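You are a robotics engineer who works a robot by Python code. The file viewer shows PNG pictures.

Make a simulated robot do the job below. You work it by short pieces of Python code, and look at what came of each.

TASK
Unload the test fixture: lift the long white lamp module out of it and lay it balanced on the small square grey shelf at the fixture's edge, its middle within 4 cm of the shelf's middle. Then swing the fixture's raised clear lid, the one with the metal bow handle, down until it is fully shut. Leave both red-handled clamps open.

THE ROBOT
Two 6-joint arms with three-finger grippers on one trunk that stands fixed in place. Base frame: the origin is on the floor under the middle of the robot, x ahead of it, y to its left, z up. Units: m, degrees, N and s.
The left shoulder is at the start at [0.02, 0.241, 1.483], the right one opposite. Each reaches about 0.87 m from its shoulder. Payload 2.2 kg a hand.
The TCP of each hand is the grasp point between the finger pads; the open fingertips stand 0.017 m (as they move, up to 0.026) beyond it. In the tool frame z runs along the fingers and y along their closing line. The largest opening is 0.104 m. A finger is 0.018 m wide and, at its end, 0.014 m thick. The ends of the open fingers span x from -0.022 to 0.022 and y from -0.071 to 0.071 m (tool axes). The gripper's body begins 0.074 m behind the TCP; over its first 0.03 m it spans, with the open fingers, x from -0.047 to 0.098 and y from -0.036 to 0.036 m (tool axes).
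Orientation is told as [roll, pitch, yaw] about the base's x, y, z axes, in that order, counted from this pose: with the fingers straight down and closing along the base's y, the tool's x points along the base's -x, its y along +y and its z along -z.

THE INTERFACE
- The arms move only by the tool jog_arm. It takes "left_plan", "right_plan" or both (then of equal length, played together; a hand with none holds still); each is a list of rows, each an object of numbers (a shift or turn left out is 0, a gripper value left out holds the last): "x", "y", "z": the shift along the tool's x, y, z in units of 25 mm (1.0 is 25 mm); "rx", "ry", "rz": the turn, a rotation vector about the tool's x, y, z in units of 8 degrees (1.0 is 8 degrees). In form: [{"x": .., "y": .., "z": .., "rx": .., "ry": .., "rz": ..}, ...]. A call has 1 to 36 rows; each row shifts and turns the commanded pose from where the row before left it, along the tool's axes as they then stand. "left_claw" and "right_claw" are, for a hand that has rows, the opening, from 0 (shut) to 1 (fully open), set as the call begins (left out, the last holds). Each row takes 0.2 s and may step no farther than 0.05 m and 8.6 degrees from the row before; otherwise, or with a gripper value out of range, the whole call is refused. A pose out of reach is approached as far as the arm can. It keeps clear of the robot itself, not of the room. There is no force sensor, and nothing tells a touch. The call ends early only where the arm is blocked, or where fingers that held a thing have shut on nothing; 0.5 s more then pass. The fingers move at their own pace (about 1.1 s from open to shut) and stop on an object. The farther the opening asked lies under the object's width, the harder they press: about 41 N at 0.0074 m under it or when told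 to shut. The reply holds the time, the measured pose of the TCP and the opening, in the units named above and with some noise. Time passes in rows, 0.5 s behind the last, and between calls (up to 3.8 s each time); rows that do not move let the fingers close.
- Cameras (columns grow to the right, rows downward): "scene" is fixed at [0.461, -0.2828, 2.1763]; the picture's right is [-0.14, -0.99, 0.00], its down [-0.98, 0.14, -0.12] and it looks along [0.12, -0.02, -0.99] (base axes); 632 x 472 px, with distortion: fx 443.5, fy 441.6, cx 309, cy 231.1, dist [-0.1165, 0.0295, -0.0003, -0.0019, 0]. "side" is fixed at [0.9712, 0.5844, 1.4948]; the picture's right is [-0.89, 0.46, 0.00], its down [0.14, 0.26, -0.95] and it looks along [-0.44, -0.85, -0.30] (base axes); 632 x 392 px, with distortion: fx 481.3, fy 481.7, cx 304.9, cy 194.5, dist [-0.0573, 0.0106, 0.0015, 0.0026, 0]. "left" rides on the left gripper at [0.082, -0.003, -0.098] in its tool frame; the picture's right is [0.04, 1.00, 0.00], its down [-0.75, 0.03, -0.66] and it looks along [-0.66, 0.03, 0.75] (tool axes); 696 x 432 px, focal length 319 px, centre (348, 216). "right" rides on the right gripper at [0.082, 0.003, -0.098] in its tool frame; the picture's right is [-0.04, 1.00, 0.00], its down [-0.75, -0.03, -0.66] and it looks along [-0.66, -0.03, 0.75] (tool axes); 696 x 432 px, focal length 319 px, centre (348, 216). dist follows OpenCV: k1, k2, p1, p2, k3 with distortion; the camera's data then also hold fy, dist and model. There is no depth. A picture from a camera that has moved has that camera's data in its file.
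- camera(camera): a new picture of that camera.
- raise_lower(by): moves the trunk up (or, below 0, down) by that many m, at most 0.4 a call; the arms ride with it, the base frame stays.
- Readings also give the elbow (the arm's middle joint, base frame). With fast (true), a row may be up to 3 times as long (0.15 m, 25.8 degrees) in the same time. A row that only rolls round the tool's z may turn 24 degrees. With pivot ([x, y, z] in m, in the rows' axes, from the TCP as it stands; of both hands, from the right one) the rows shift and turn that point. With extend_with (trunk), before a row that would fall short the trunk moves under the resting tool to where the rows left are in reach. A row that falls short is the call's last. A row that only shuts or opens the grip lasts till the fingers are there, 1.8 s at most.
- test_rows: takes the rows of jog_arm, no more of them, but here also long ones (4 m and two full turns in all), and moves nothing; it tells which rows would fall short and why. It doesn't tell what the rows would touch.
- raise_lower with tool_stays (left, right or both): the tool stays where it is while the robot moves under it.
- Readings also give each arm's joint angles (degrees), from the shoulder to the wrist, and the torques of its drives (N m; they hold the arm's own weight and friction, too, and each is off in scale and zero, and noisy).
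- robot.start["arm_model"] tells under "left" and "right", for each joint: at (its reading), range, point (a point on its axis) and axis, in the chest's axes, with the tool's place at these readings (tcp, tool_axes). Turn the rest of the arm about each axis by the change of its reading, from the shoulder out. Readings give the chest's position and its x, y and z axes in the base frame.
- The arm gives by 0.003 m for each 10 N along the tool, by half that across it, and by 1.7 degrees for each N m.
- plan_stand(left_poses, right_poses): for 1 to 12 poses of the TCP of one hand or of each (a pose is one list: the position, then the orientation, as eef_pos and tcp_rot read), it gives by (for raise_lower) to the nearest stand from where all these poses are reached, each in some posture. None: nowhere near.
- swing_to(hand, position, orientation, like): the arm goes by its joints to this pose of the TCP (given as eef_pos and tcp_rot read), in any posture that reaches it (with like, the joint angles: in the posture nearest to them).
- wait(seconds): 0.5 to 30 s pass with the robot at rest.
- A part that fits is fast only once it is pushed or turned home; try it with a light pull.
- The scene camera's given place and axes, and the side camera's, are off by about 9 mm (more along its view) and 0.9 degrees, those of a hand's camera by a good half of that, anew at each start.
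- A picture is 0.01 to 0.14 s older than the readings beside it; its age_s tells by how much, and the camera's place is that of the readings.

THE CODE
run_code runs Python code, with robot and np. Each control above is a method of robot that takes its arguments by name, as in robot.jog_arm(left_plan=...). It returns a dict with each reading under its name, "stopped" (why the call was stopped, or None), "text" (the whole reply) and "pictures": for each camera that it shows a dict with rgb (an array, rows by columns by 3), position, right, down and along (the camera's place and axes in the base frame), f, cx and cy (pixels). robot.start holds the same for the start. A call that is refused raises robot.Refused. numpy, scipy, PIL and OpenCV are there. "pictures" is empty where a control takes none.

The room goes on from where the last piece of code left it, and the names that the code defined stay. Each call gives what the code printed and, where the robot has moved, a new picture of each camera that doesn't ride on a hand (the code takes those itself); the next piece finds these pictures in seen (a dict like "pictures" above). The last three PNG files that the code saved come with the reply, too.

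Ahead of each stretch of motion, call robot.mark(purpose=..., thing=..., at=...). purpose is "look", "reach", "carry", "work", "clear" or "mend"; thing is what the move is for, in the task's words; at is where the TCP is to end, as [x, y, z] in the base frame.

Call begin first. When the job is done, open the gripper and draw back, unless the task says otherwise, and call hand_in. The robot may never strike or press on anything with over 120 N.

Request:
begin()

```text
The code runs in /workdir/runs/start0.
t: 0.0
left_eef_pos: [0.6145, 0.241, 1.1676]
left_tcp_rot: [-0.1, 0.0, 0.0]
left_grip_width: 0.104
left_joint angles: [51.5, 0.0, 0.0, 60.1, 0.0, -111.6, 0.1]
left_joint torques: [31.02, 0.01, -2.55, 9.92, -0.46, -0.05, -0.3]
left_elbow: [0.3065, 0.2384, 1.2914]
right_eef_pos: [0.367, -0.4192, 1.4548]
right_tcp_rot: [0.0, 0.0, -0.1]
right_grip_width: 0.1039
right_joint angles: [-2.0, 138.0, 0.0, 109.3, -44.2, 73.8, -166.7]
right_joint torques: [9.61, 10.24, 0.38, -6.82, 0.07, -0.04, 0.03]
right_elbow: [0.059, -0.4697, 1.7365]
trunk travel left (down, up): [-0.675, 0.067]
chest position: [0.0014, 0.0005, 1.4812]
chest axes: [[1.0, -0.0002, -0.0014], [0.0002, 1.0, 0.0001], [0.0014, -0.0001, 1.0]]
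at 0 s; pictures: scene, side
```

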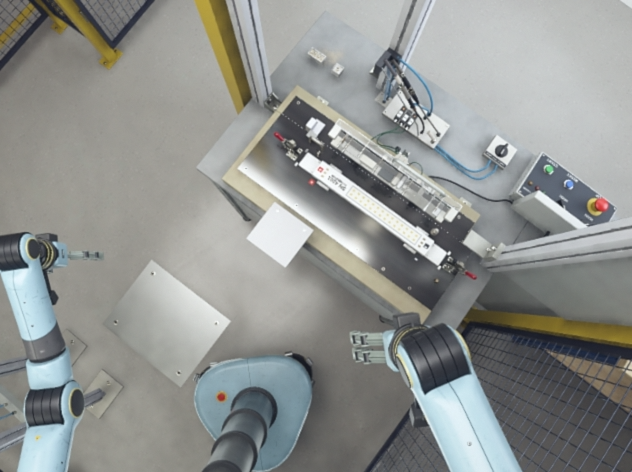

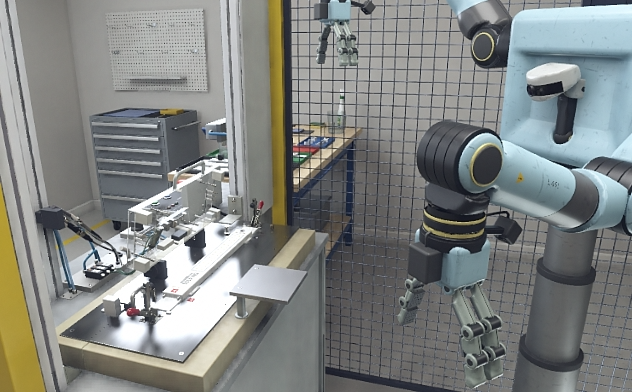

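```python
from PIL import Image
import cv2, json
s=robot.start
print(s.keys())
print(s['arm_model'])
P=s['pictures']
for k,v in P.items():
    print(k,{a:b for a,b in v.items() if a!='rgb'})
def crop(rgb,box,sc,name):
    im=Image.fromarray(rgb).crop(box)
    im=im.resize((im.width*sc,im.height*sc),Image.BICUBIC); im.save(name)
crop(P['scene']['rgb'],(220,70,500,330),5,'a.png')
crop(P['side']['rgb'],(50,140,340,380),5,'b.png')
l=robot.camera(camera='left'); r=robot.camera(camera='right')
L0=l['pictures']['left']; R0=r['pictures']['right']
Image.fromarray(np.vstack([L0['rgb'],R0['rgb']])).save('c.png')
print({a:b for a,b in R0.items() if a!='rgb'})
```

```text
dict_keys(['stopped', 'text', 't', 'left_eef_pos', 'left_tcp_rot', 'left_grip_width', 'left_joint angles', 'left_joint torques', 'left_elbow', 'right_eef_pos', 'right_tcp_rot', 'right_grip_width', 'right_joint angles', 'right_joint torques', 'right_elbow', 'trunk travel left (down, up)', 'chest position', 'chest axes', 'pictures', 'arm_model'])
{'left': {'at': [51.51, 0.01, 0.0, 60.11, 0.02, -111.56, 0.05], 'range': [[-66.0, 170.0], [-23.0, 147.0], [0.0, 0.0], [2.0, 144.0], [-164.0, 164.0], [-115.0, 115.0], [-172.0, 172.0]], 'point': [[0.0194, 0.1704, 0.0002], [0.0194, 0.2413, 0.0002], [0.1, 0.2413, -0.0638], [0.3071, 0.2413, -0.1894], [0.4125, 0.2414, -0.1803], [0.6127, 0.2414, -0.1009], [0.6128, 0.2414, -0.1559]], 'axis': [[0.0, -1.0, 0.0001], [0.622, 0.0001, 0.783], [0.0, 0.0, 0.0], [0.0001, -1.0, 0.0], [-0.9295, -0.0001, -0.3688], [0.0, -1.0, 0.0003], [-0.0015, 0.0003, 1.0]], 'slides': [False, False, False, False, False, False, False], 'tcp': [0.6131, 0.2413, -0.313], 'tool_axes': [[-1.0, -0.0009, -0.0015], [-0.0009, 1.0, -0.0003], [0.0015, -0.0003, -1.0]]}, 'right': {'at': [-2.0, 137.99, 0.0, 109.32, -44.15, 73.76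, -166.66], 'range': [[-66.0, 170.0], [-23.0, 147.0], [0.0, 0.0], [2.0, 144.0], [-164.0, 164.0], [-115.0, 115.0], [-172.0, 172.0]], 'point': [[0.0194, -0.1701, 0.0003], [0.0194, -0.241, 0.0003], [0.0221, -0.31, 0.0767], [0.0586, -0.4707, 0.2541], [0.1642, -0.4675, 0.2469], [0.3655, -0.4198, 0.1869], [0.3656, -0.4198, 0.1319]], 'axis': [[0.0, -1.0, 0.0001], [-0.9994, 0.0, 0.0345], [0.0, 0.0, 0.0], [0.0231, 0.7431, 0.6688], [0.9347, 0.2214, -0.2782], [-0.2306, 0.9731, -0.0004], [0.0016, 0.0, -1.0]], 'slides': [False, False, False, False, False, False, False], 'tcp': [0.3658, -0.4198, -0.0252], 'tool_axes': [[-1.0, 0.0002, -0.0016], [0.0002, 1.0, 0.0], [0.0016, 0.0, -1.0]]}}
scene {'position': array([ 0.461 , -0.2828,  2.1763]), 'right': array([-0.1441, -0.9896,  0.    ]), 'down': array([-0.9828,  0.1431, -0.1165]), 'along': array([ 0.1152, -0.0168, -0.9932]), 'f': 443.5, 'cx': 309.0, 'cy': 231.1, 'fy': 441.6, 'dist': array([-0.1165,  0.0295, -0.0003, -0.0019,  0.    ]), 'model': 'radial', 'age_s': 0.086}
right {'position': array([ 0.2851, -0.4178,  1.5542]), 'right': array([ 4.040e-02,  9.992e-01, -8.000e-04]), 'down': array([ 0.7548, -0.03  ,  0.6554]), 'along': array([ 0.6548, -0.0271, -0.7553]), 'f': 319.3, 'cx': 348.0, 'cy': 216.0, 'age_s': 0.031}
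left {'position': array([0.5322, 0.2383, 1.2667]), 'right': array([-4.120e-02,  9.992e-01,  8.000e-04]), 'down': array([0.7536, 0.0306, 0.6567]), 'along': array([ 0.6561,  0.0276, -0.7542]), 'f': 319.3, 'cx': 348.0, 'cy': 216.0, 'age_s': 0.039}
side {'position': array([0.9712, 0.5844, 1.4948]), 'right': array([-0.887 ,  0.4617,  0.    ]), 'down': array([ 0.1378,  0.2646, -0.9545]), 'along': array([-0.4407, -0.8466, -0.2984]), 'f': 481.3, 'cx': 304.9, 'cy': 194.5, 'fy': 481.7, 'dist': array([-0.0573,  0.0106,  0.0015,  0.0026,  0.    ]), 'model': 'radial', 'age_s': 0.084}
{'position': array([ 0.2851, -0.4178,  1.5542]), 'right': array([ 4.040e-02,  9.992e-01, -8.000e-04]), 'down': array([ 0.7548, -0.03  ,  0.6554]), 'along': array([ 0.6548, -0.0271, -0.7553]), 'f': 319.3, 'cx': 348.0, 'cy': 216.0, 'age_s': 0.031}
at 0 s; pictures: a.png, b.png, c.png
```

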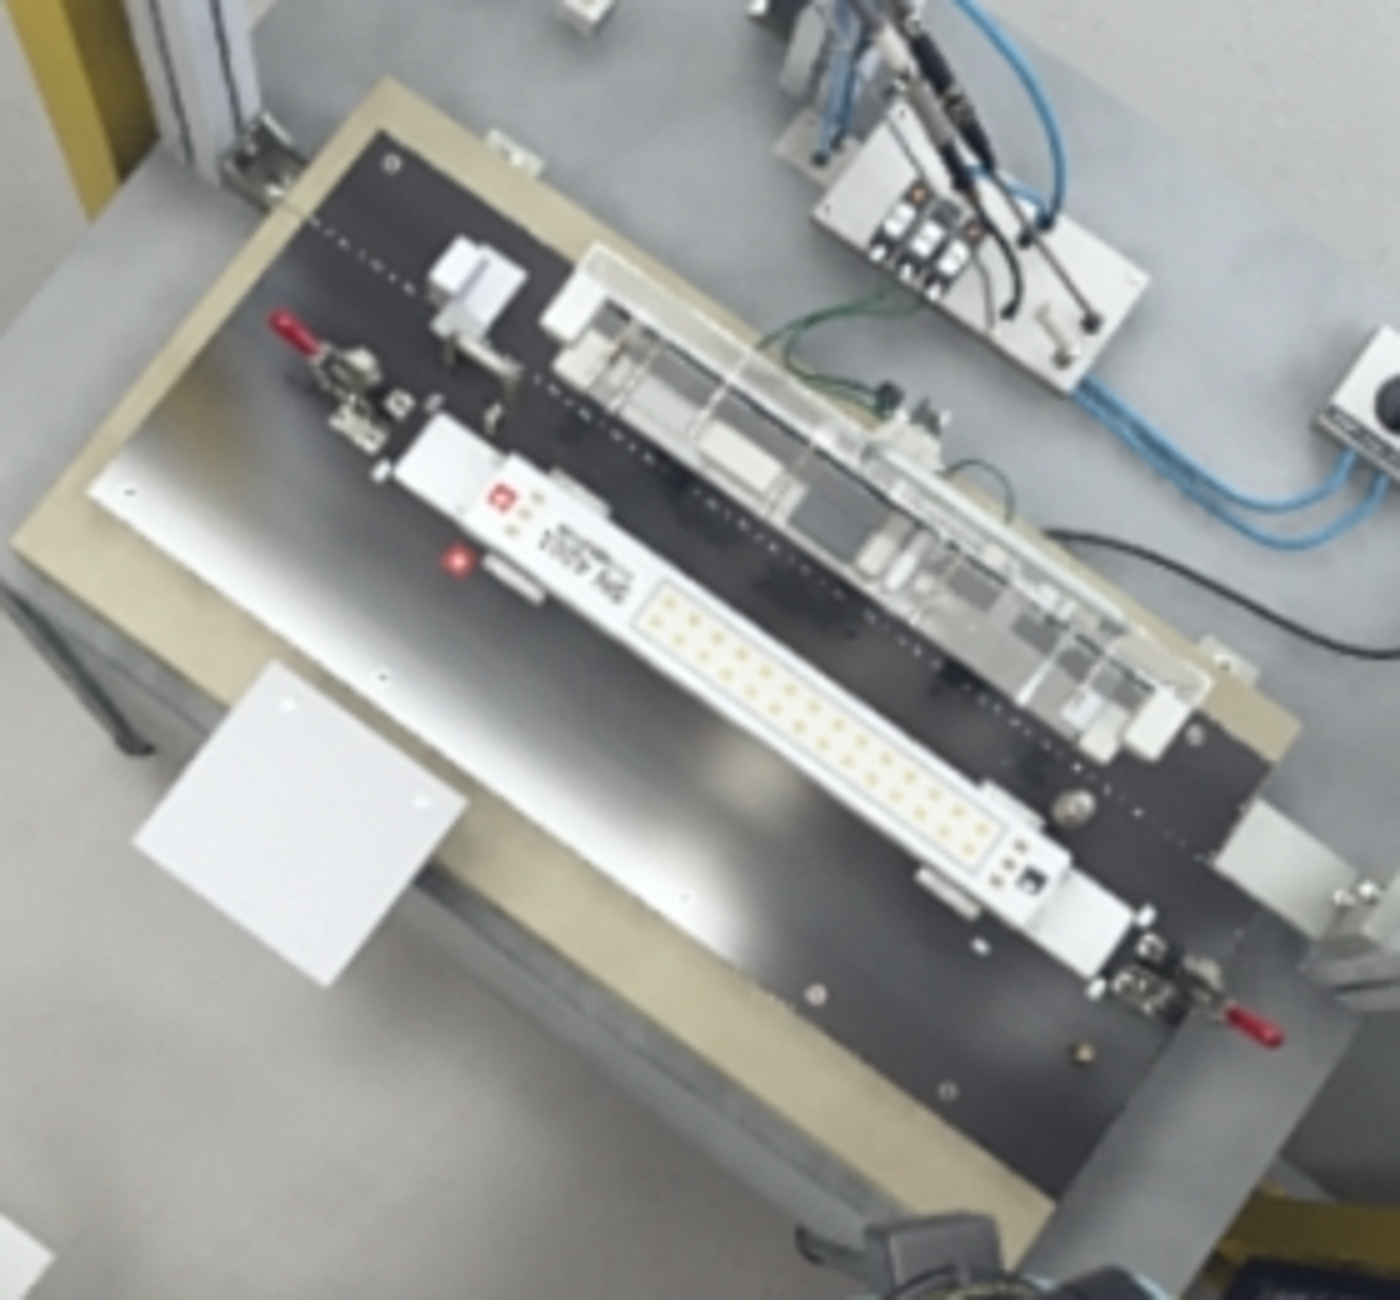

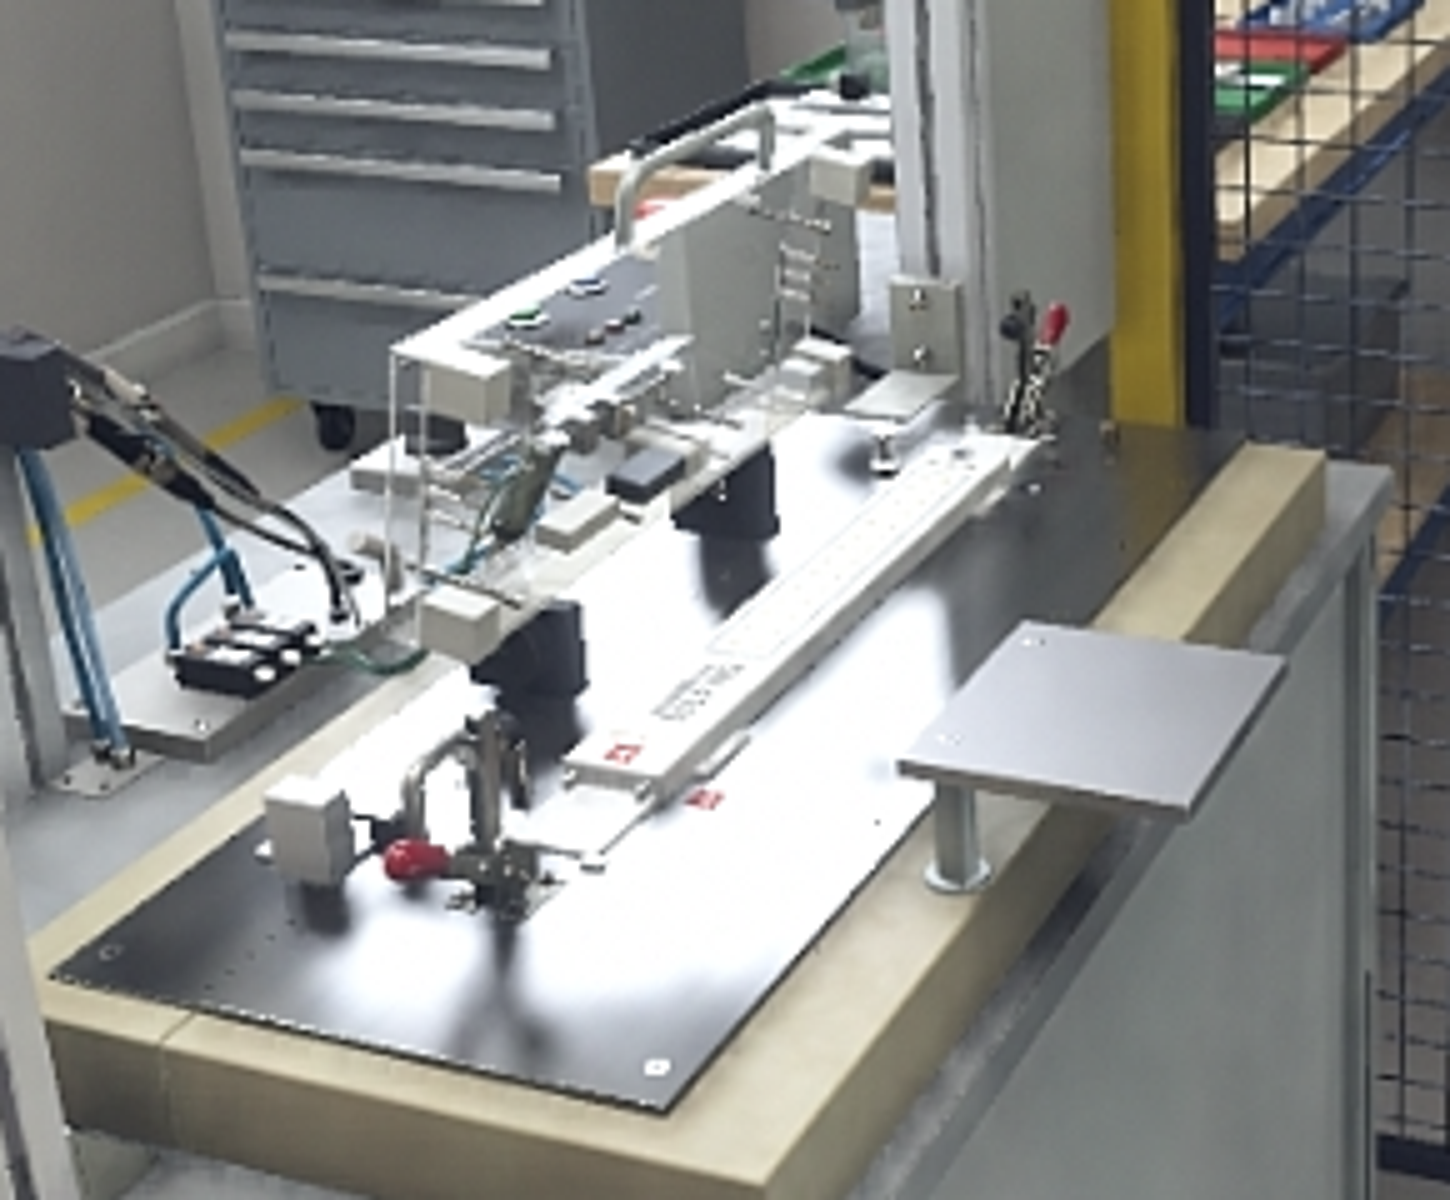

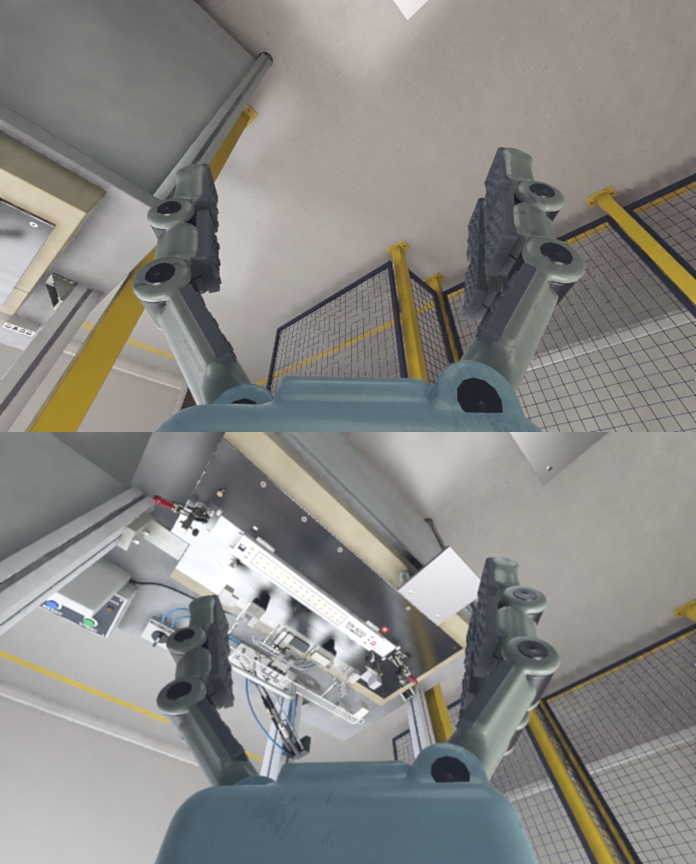

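```python
from scipy.spatial.transform import Rotation as Rot
def K(c): return np.array([[c['f'],0,c['cx']],[0,c.get('fy',c['f']),c['cy']],[0,0,1.]])
def Rm(c): return np.array([c['right'],c['down'],c['along']],float)
def ray(c,uv):
    d=np.array(c.get('dist',np.zeros(5)),float)
    p=cv2.undistortPointsIter(np.array([[uv]],float),K(c),d,None,None,(3,100,1e-10))[0,0]
    v=Rm(c).T@np.array([p[0],p[1],1]); return np.array(c['position'],float),v/np.linalg.norm(v)
def proj(c,X):
    X=np.atleast_2d(np.array(X,float)); q=(X-np.array(c['position']))@Rm(c).T
    d=np.array(c.get('dist',np.zeros(5)),float)
    return cv2.projectPoints(q,np.zeros(3),np.zeros(3),K(c),d)[0][:,0,:]
def tri(*obs):
    A=np.zeros((3,3));b=np.zeros(3)
    for c,uv in obs:
        o,v=ray(c,uv);M=np.eye(3)-np.outer(v,v);A+=M;b+=M@o
    X=np.linalg.solve(A,b)
    return X,[np.round(proj(c,X)[0]-np.array(uv),1) for c,uv in obs]
def onz(c,uv,z):
    o,v=ray(c,uv);return o+v*(z-o[2])/v[2]
def grid(rgb,box,sc,name,step=10,pts=None,rot=False,gamma=1):
    from PIL import ImageDraw
    rgb=(255*(rgb/255.)**gamma).astype(np.uint8)
    im=Image.fromarray(rgb).crop(box)
    im=im.resize((im.width*sc,im.height*sc),Image.BICUBIC)
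    d=ImageDraw.Draw(im)
    for u in range((box[0]//step+1)*step,box[2],step):
        x=(u-box[0]+.5)*sc; d.line([x,0,x,8],fill=(255,0,0)); d.text((x-8,10),str(u),fill=(255,0,0))
        for v in range((box[1]//step+1)*step,box[3],step):
            y=(v-box[1]+.5)*sc; d.ellipse([x-1,y-1,x+1,y+1],fill=(255,0,255))
    for v in range((box[1]//step+1)*step,box[3],step):
        y=(v-box[1]+.5)*sc; d.line([0,y,8,y],fill=(255,0,0)); d.text((10,y-5),str(v),fill=(255,0,0))
    if pts is not None:
        for p in pts:
            x=(p[0]-box[0]+.5)*sc;y=(p[1]-box[1]+.5)*sc
            d.ellipse([x-3,y-3,x+3,y+3],outline=(0,200,0),width=2)
    im.save(name)
# average several frames to cut the grain
def avg(cam,n=6):
    ps=[robot.camera(camera=cam)['pictures'][cam] for i in range(n)]
    c=dict(ps[-1]); c['rgb']=np.mean([p['rgb'] for p in ps],0).round().astype(np.uint8)
    for k in ['position','right','down','along']: c[k]=np.mean([p[k] for p in ps],0)
    return c
SC=avg('scene',4);SD=avg('side',4);R0=avg('right',4)
grid(R0['rgb'],(130,0,500,310),4,'c.png',20)
grid(SC['rgb'],(230,90,400,280),7,'a.png')
grid(SD['rgb'],(90,220,320,370),6,'b.png')
```

```text
at 0 s; pictures: c.png, a.png, b.png
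```

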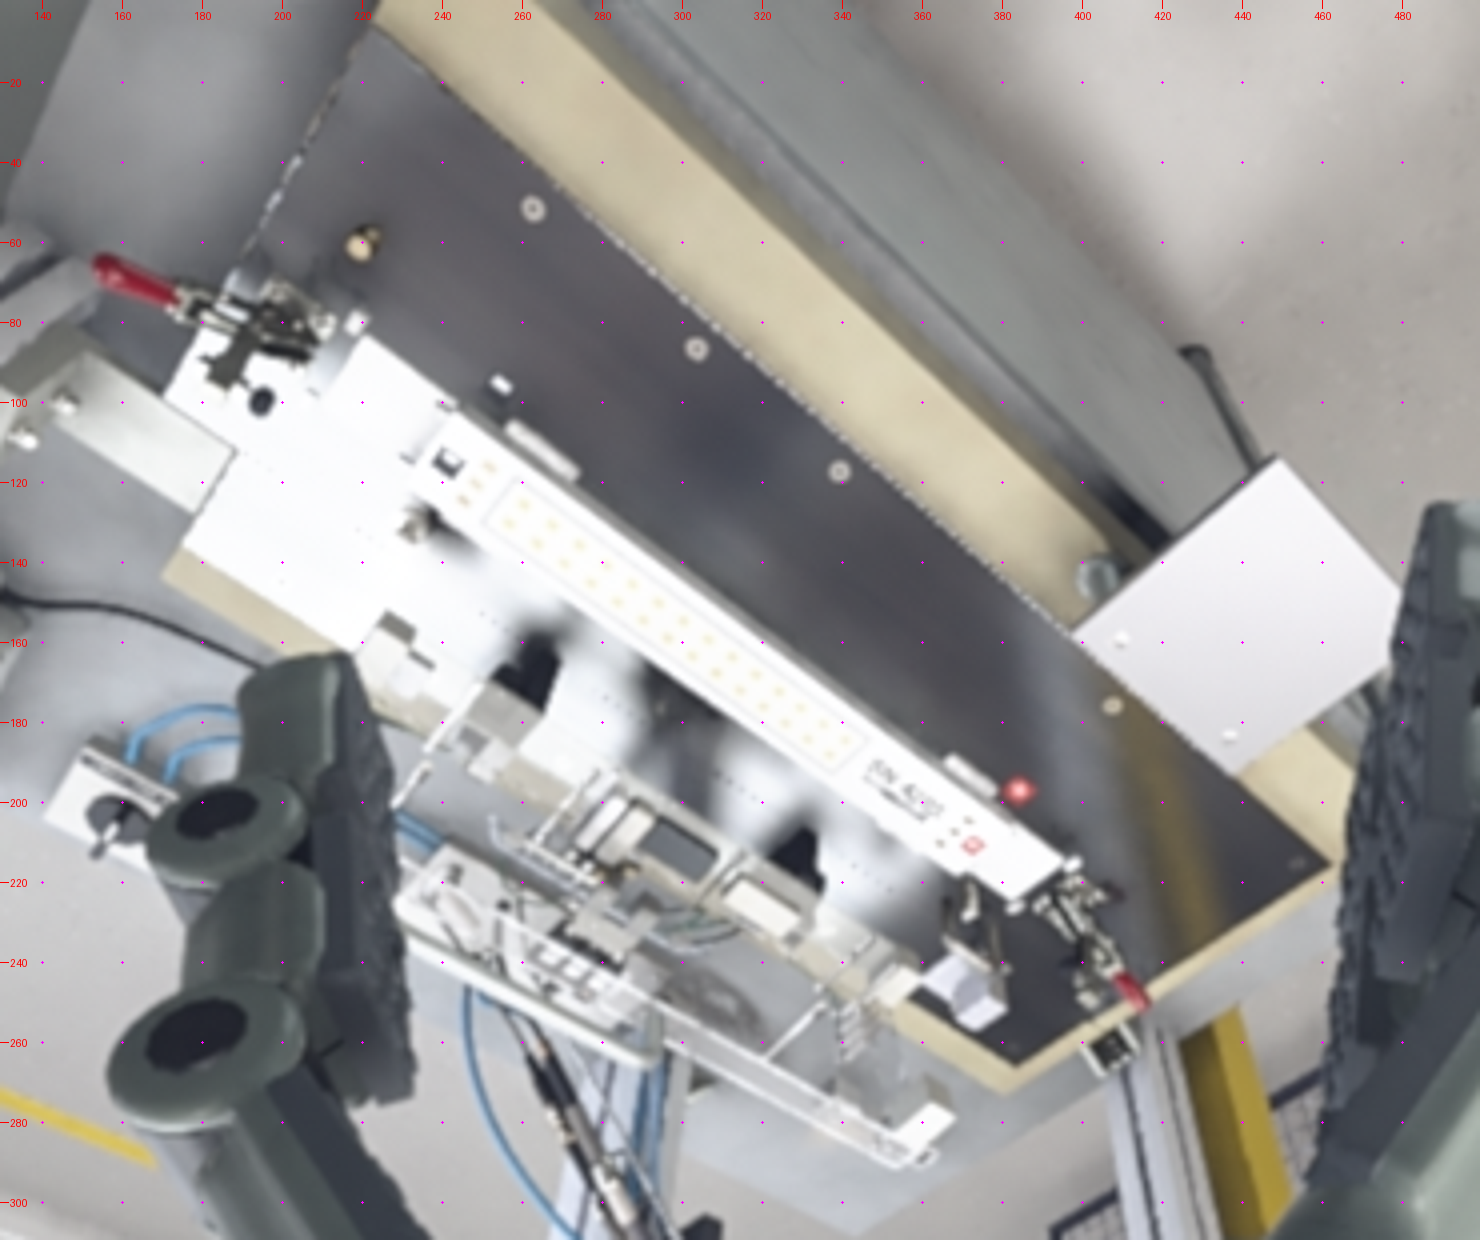

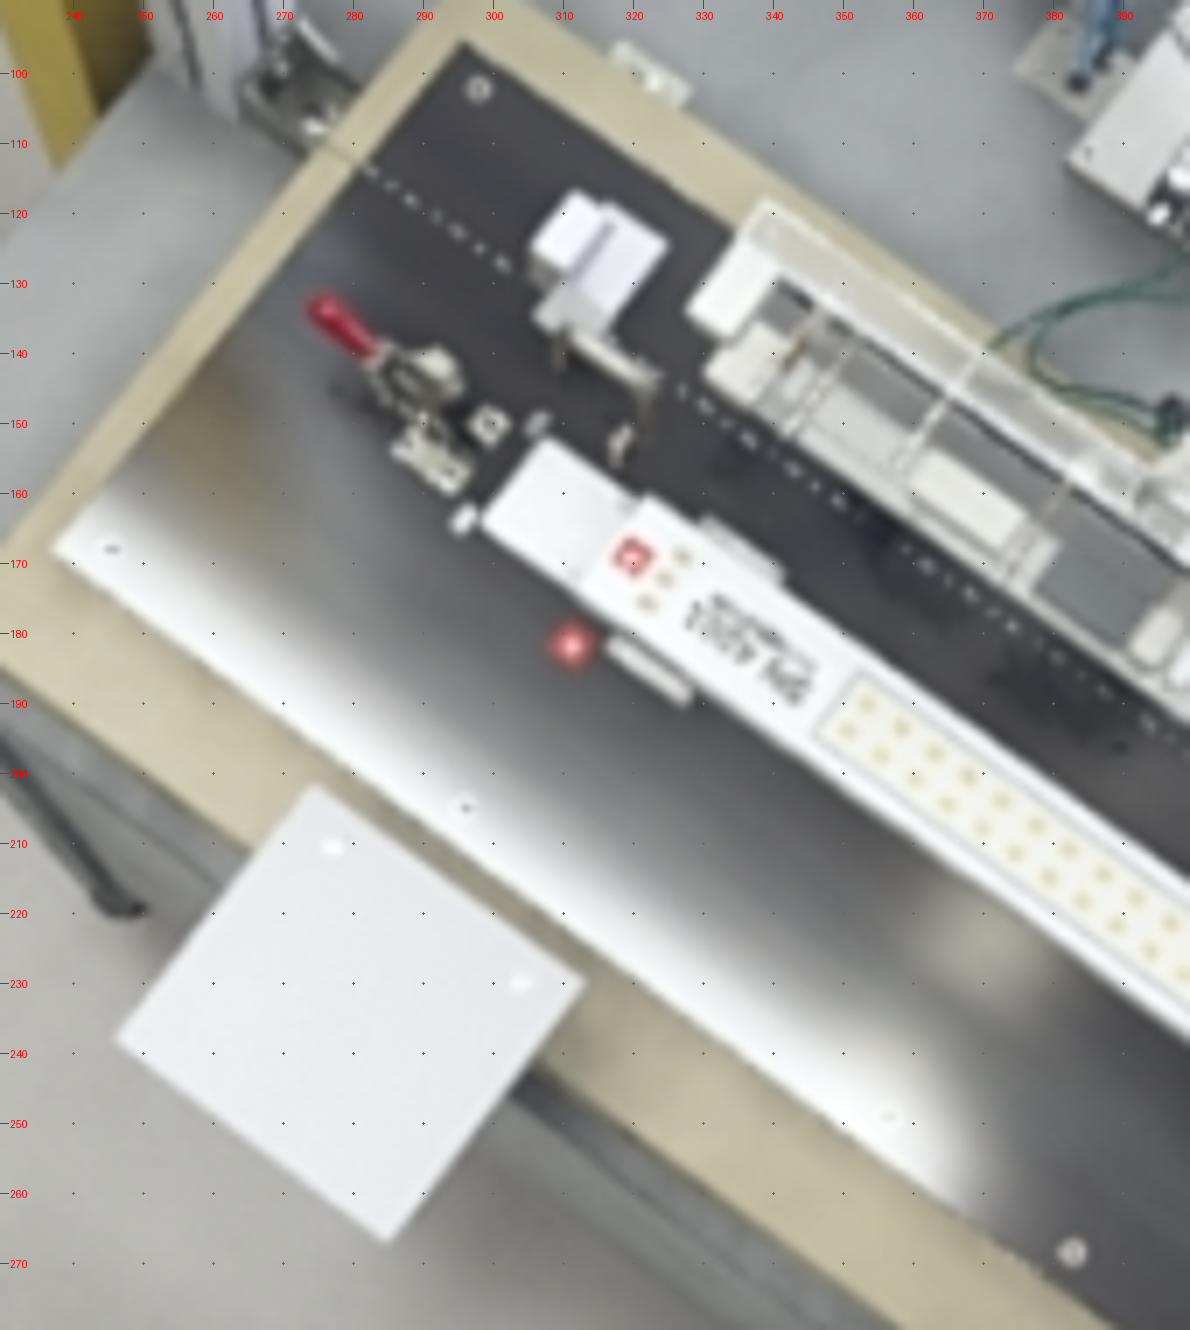

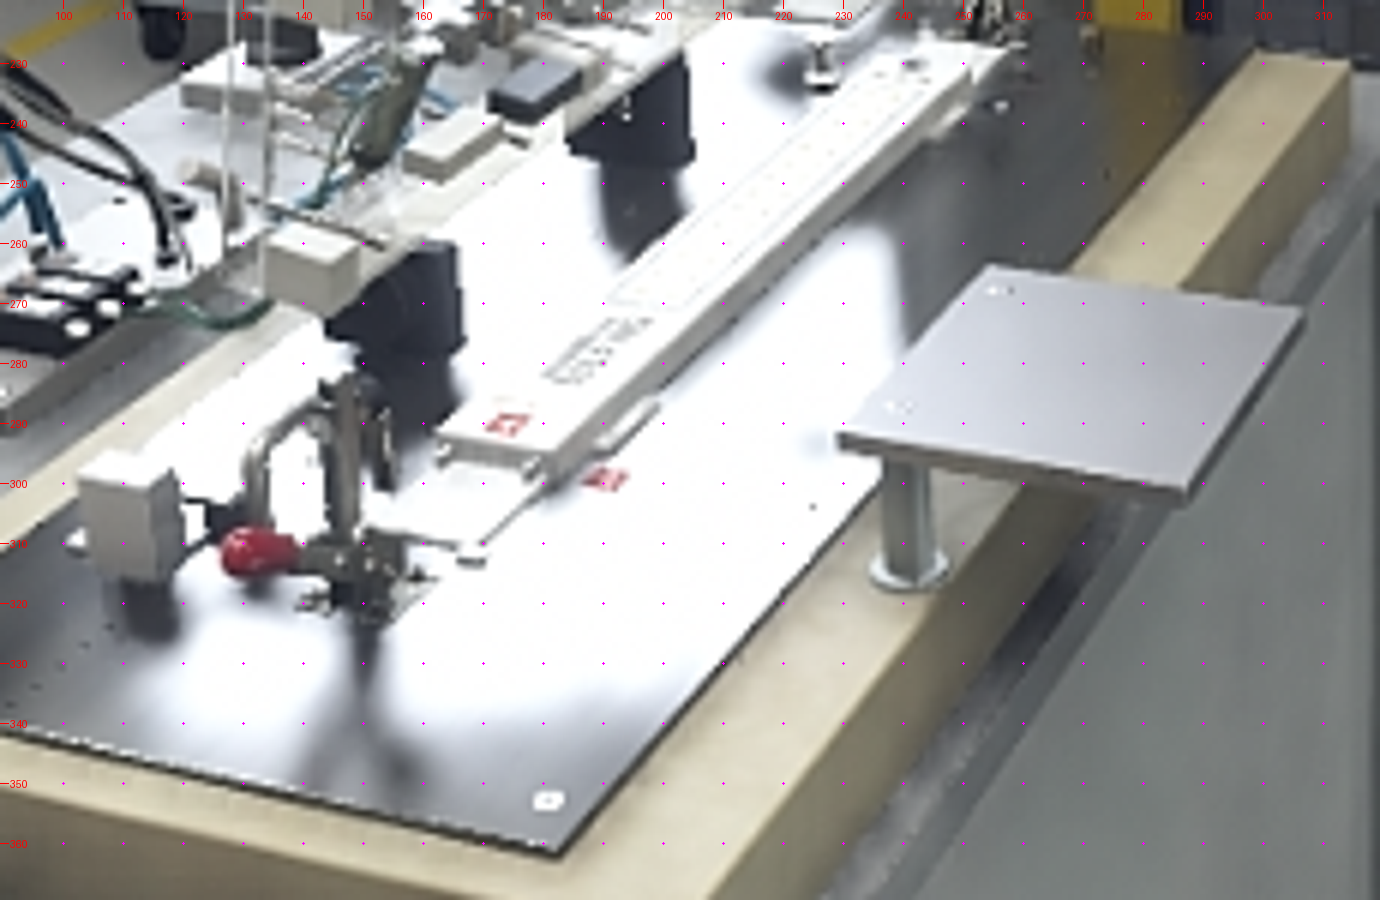

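```python
grid(SC['rgb'],(360,130,500,300),8,'a.png',gamma=1.8)
grid(SD['rgb'],(110,145,280,290),8,'b.png',gamma=1.6)
grid(R0['rgb'],(205,140,400,305),7,'c.png',gamma=1.8)
```

```text
at 0 s; pictures: a.png, b.png, c.png
```

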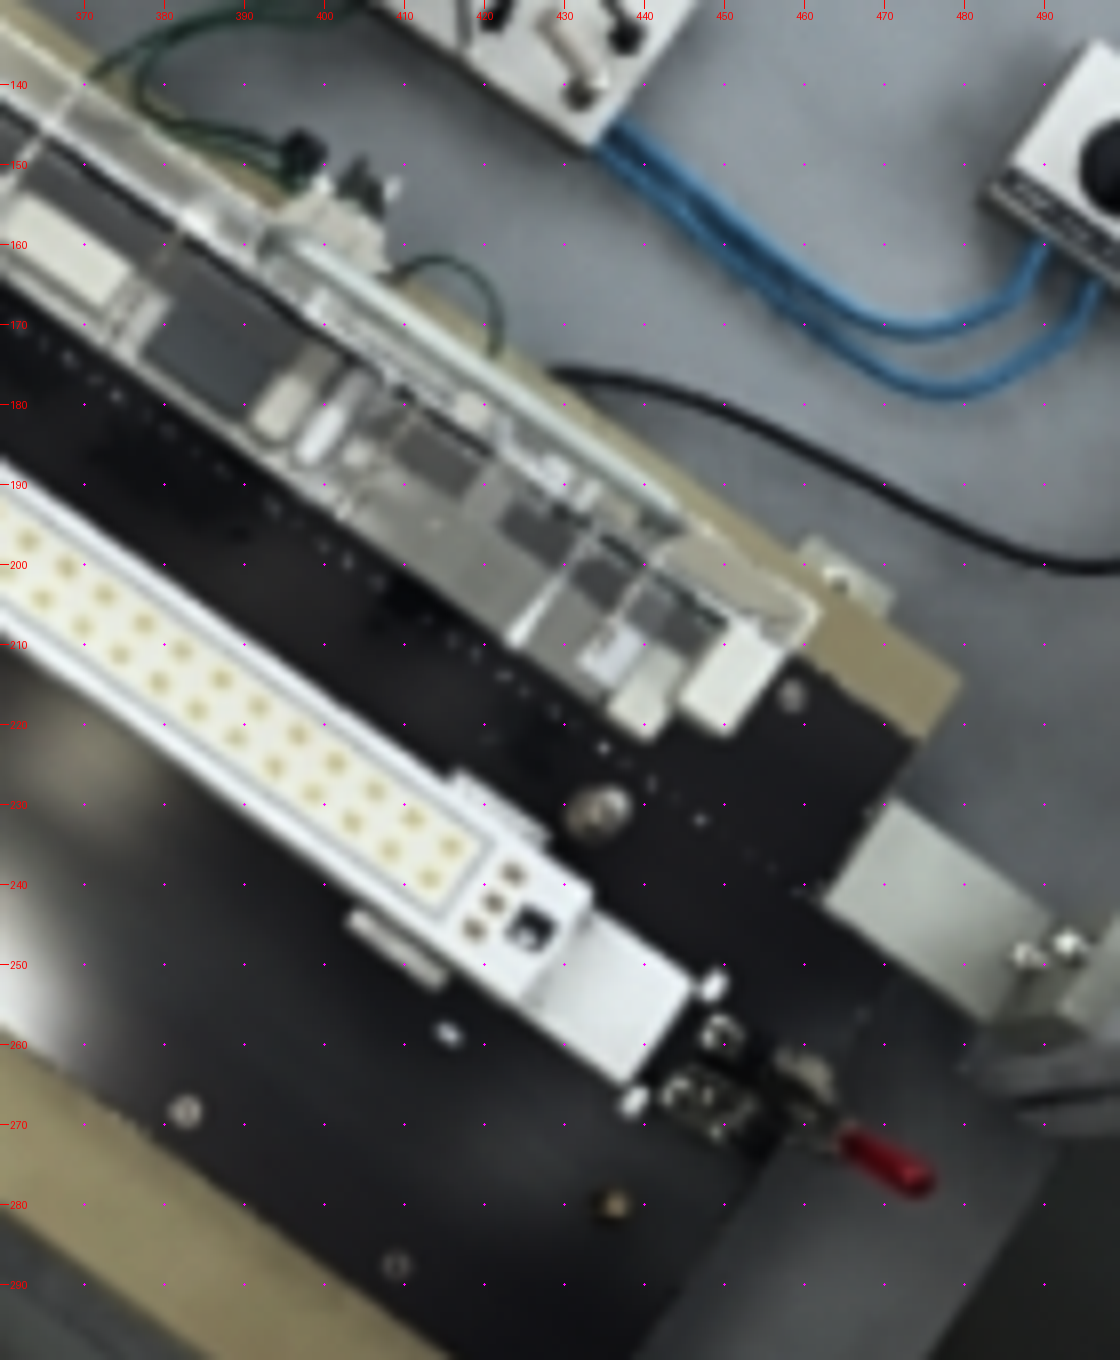

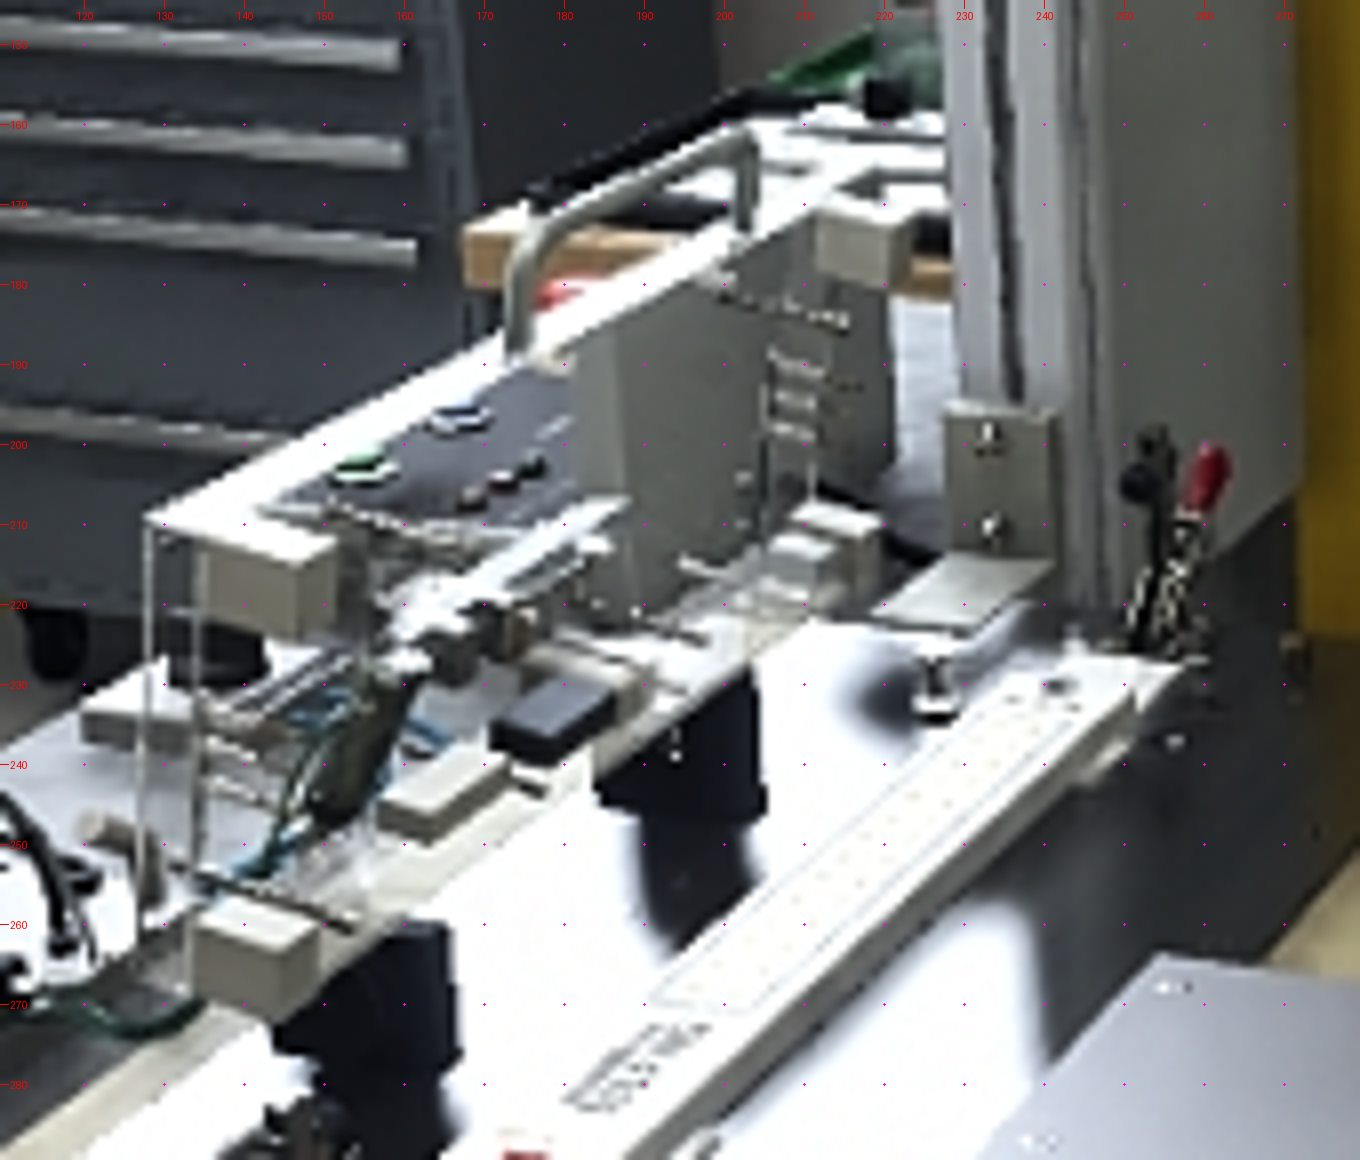

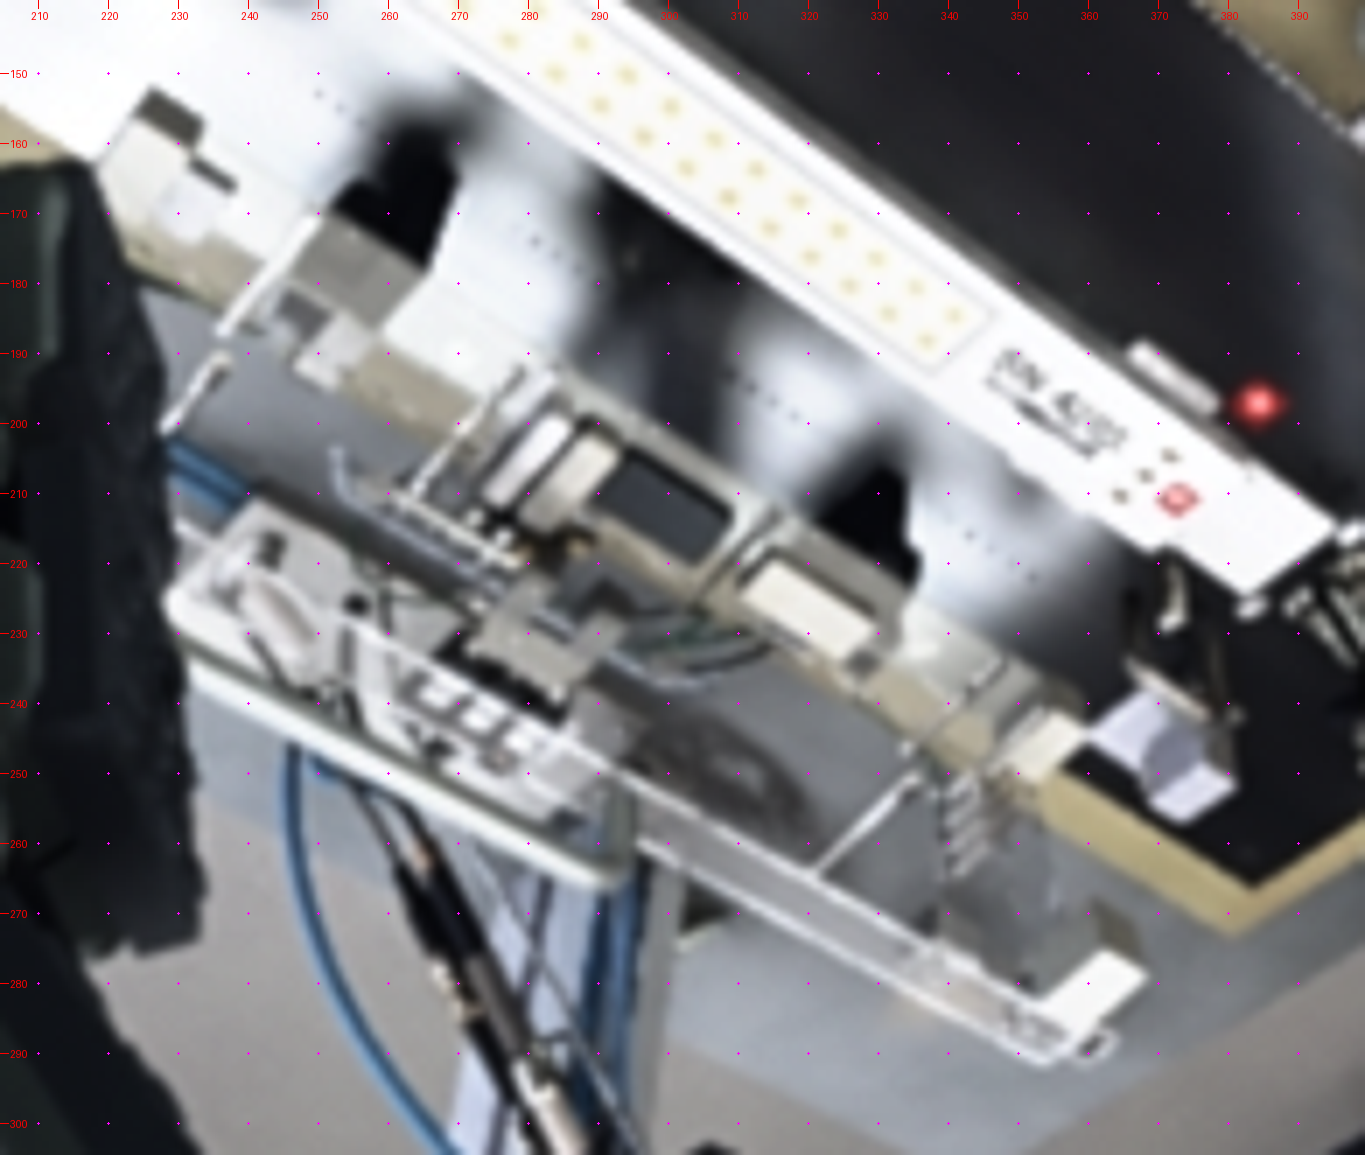

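```python
from scipy.optimize import least_squares
CAM={'sc':SC,'sd':SD,'r0':R0}
OBS={
'shA':{'sc':(274.3,201.3),'sd':(228.7,291.5),'r0':(438.5,193.5)},
'shB':{'sc':(313.3,230),'sd':(254,263.3),'r0':(397.3,157.8)},
'shC':{'sc':(284.7,267.3),'sd':(306.7,271),'r0':(449,113.3)},
'shD':{'sc':(245.7,238),'sd':(287.5,300.7)},
's1':{'sc':(277,210.4),'sd':(239,287),'r0':(436.8,183.5)},
's2':{'sc':(303.7,229.9),'sd':(256,267.7),'r0':(409.8,159.2)},
'mred':{'sc':(319.9,169),'sd':(174,290),'r0':(372.7,210.8)},
'pred':{'sc':(311.2,181.7),'sd':(190.2,299.3),'r0':(384.4,197.1)},
'mblk':{'sc':(425.8,245.6),'sd':(241.6,230),'r0':(241.5,114.8)},
'pc1':{'sc':(236.6,168),'sd':(182.5,361.5),'r0':(462,215.3)},
'pc2':{'sc':(295.6,95.3),'sd':(59.5,334.3),'r0':(383.5,266.5)},
'p1':{'sc':(245.5,168),'sd':(180.8,352.8),'r0':(453.8,215)},
'p2':{'sc':(296,204.8),'sd':(224.8,303.8),'r0':(407.6,175.7)},
'p3':{'sc':(356.5,249),'r0':(339.3,117.2)},
'p4':{'sc':(382.7,268.4),'r0':(303.6,86.6),'sd':(274,248.5)},
'p5':{'sc':(409,287.6),'r0':(262.7,51.5)},
'brass':{'sc':(436.4,280),'r0':(219.5,61),'sd':(271,224.5)},
'wpin':{'sc':(415.5,258.6),'r0':(254.8,95.5),'sd':(256.3,237)},
'led1':{'sc':(353.2,190),'r0':(337,188.2)},
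'led2':{'sc':(350.7,193.8),'r0':(340.9,184.6)},
'led3':{'sc':(415.8,235.2),'r0':(256.5,130.3)},
'led4':{'sc':(413.2,239.2),'r0':(260.3,125.6)},
}
GROUP={'sc':'sc','sd':'sd','r0':'r'}
def adj(c,p):
    c=dict(c);R=Rm(c)
    u,_,vt=np.linalg.svd(R);R=u@vt
    c['position']=np.array(c['position'])+R.T@p[:3]
    R2=Rot.from_rotvec(p[3:]).as_matrix()@R
    c['right'],c['down'],c['along']=R2;return c
def bundle(extra=None,verbose=True):
    gs=sorted(set(GROUP.values()));names=list(OBS)
    hv=[k for k in CAM if GROUP[k] in('r','l')]
    X0=np.array([tri(*[(CAM[k],uv) for k,uv in OBS[n].items()])[0] for n in names])
    ng=len(gs)*6;nh=len(hv)*6
    def unpack(x):
        G={g:x[6*i:6*i+6] for i,g in enumerate(gs)}
        H={k:x[ng+6*i:ng+6*i+6] for i,k in enumerate(hv)}
        C={k:adj(CAM[k],G[GROUP[k]]+H.get(k,0)) for k in CAM}
        X=dict(zip(names,x[ng+nh:].reshape(-1,3)));return G,H,C,X
    def f(x):
        G,H,C,X=unpack(x);r=[]
        for g in gs:
            sg=np.array([.005,.005,.008]+[np.radians(.55)]*3) if g in('sc','sd') else np.array([.003]*3+[np.radians(.33)]*3)
            r+=list(G[g]/sg)
        for k in hv: r+=list(H[k]/np.array([.0005]*3+[np.radians(.08)]*3))
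        for k in CAM:
            ns=[n for n in names if k in OBS[n]]
            if ns: r+=list(((proj(C[k],[X[n] for n in ns])-np.array([OBS[n][k] for n in ns]))/(.5 if k in('sc','sd','r0') else .8)).ravel())
        if extra: r+=list(extra(X,C))
        return np.array(r)
    sol=least_squares(f,np.r_[np.zeros(ng+nh),X0.ravel()],x_scale=.01,loss='soft_l1',f_scale=2)
    G,H,C,X=unpack(sol.x)
    if verbose:
        print('cost',sol.cost)
        for g in gs: print(g,np.round(G[g][:3]*1000,1),np.round(np.degrees(G[g][3:]),2))
        for n in names: print(n,np.round(X[n],4),{k:np.round(proj(C[k],X[n])[0]-uv,1).tolist() for k,uv in OBS[n].items()})
    return C,X
def level(X,C):
    r=[]
    for grp in (['shA','shB','shC','shD'],['pred','pc1','pc2','p1','p2','p3','p4','p5'],['mred','mblk','led1','led2','led3','led4']):
        z=np.array([X[n][2] for n in grp]); r+=list((z-z.mean())/.001)
    return r
C,X=bundle(level)
```

```text
cost 16.468392670667537
r [ 0.2  1.6 -3.3] [ 0.4  -0.03 -0.24]
sc [ 2.9 -4.3 12.3] [-0.98 -0.57  0.06]
sd [3.  6.9 0.7] [ 0.82 -0.02 -0.4 ]
shA [ 0.7126 -0.2391  1.0058] {'sc': [-0.6, -0.2], 'sd': [-0.0, -0.1], 'r0': [-0.4, -0.4]}
shB [ 0.6204 -0.3325  1.0057] {'sc': [0.1, -0.0], 'sd': [-0.0, 0.1], 'r0': [0.1, -0.0]}
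shC [ 0.533  -0.2446  1.0053] {'sc': [0.3, 0.1], 'sd': [0.0, -0.0], 'r0': [0.2, 0.2]}
shD [ 0.624  -0.1525  1.0055] {'sc': [-0.1, 0.3], 'sd': [-0.2, -0.0]}
s1 [ 0.6872 -0.2453  1.0058] {'sc': [0.3, -0.4], 'sd': [0.5, 0.1], 'r0': [0.0, 0.2]}
s2 [ 0.6246 -0.3077  1.0066] {'sc': [0.2, -0.2], 'sd': [0.4, 0.1], 'r0': [0.0, 0.2]}
mred [ 0.7945 -0.3774  0.9613] {'sc': [0.0, 0.1], 'sd': [-0.1, 0.1], 'r0': [-0.0, -0.1]}
pred [ 0.7665 -0.3487  0.9448] {'sc': [-0.0, -0.2], 'sd': [0.2, 0.3], 'r0': [-0.2, 0.1]}
mblk [ 0.5384 -0.6348  0.9608] {'sc': [-0.1, 0.1], 'sd': [0.2, -0.0], 'r0': [-0.1, 0.3]}
pc1 [ 0.8356 -0.1463  0.944 ] {'sc': [0.5, 0.2], 'sd': [-0.1, -0.1], 'r0': [0.5, 0.1]}
pc2 [ 1.0318 -0.3416  0.9433] {'sc': [-0.1, 0.1], 'sd': [0.0, -0.4], 'r0': [0.2, 0.4]}
p1 [ 0.8322 -0.17    0.945 ] {'sc': [-0.1, 0.0], 'sd': [0.1, 0.3], 'r0': [-0.3, 0.0]}
p2 [ 0.7057 -0.2968  0.9447] {'sc': [-0.0, 0.1], 'sd': [-0.2, 0.1], 'r0': [-0.0, -0.2]}
p3 [ 0.5585 -0.4453  0.9444] {'sc': [0.0, 0.0], 'r0': [0.0, 0.0]}
p4 [ 0.4948 -0.5087  0.9443] {'sc': [-0.0, -0.0], 'r0': [0.1, -0.2], 'sd': [-0.3, -0.1]}
p5 [ 0.4315 -0.5726  0.9444] {'sc': [-0.1, -0.1], 'r0': [-0.0, -0.0]}
brass [ 0.4409 -0.6494  0.9544] {'sc': [-0.1, -0.1], 'r0': [-0.0, -0.1], 'sd': [-0.1, -0.1]}
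wpin [ 0.5075 -0.6045  0.9443] {'sc': [0.0, 0.2], 'r0': [0.1, -0.1], 'sd': [-0.3, -0.1]}
led1 [ 0.7222 -0.4604  0.9611] {'sc': [0.0, -0.1], 'r0': [0.0, -0.1]}
led2 [ 0.7124 -0.4511  0.9612] {'sc': [-0.2, -0.0], 'r0': [-0.1, -0.0]}
led3 [ 0.5712 -0.6126  0.9611] {'sc': [0.1, 0.0], 'r0': [0.1, 0.0]}
led4 [ 0.5615 -0.6029  0.9611] {'sc': [-0.1, -0.0], 'r0': [-0.0, -0.0]}
at 0 s; pictures: none, as the robot has not moved
```

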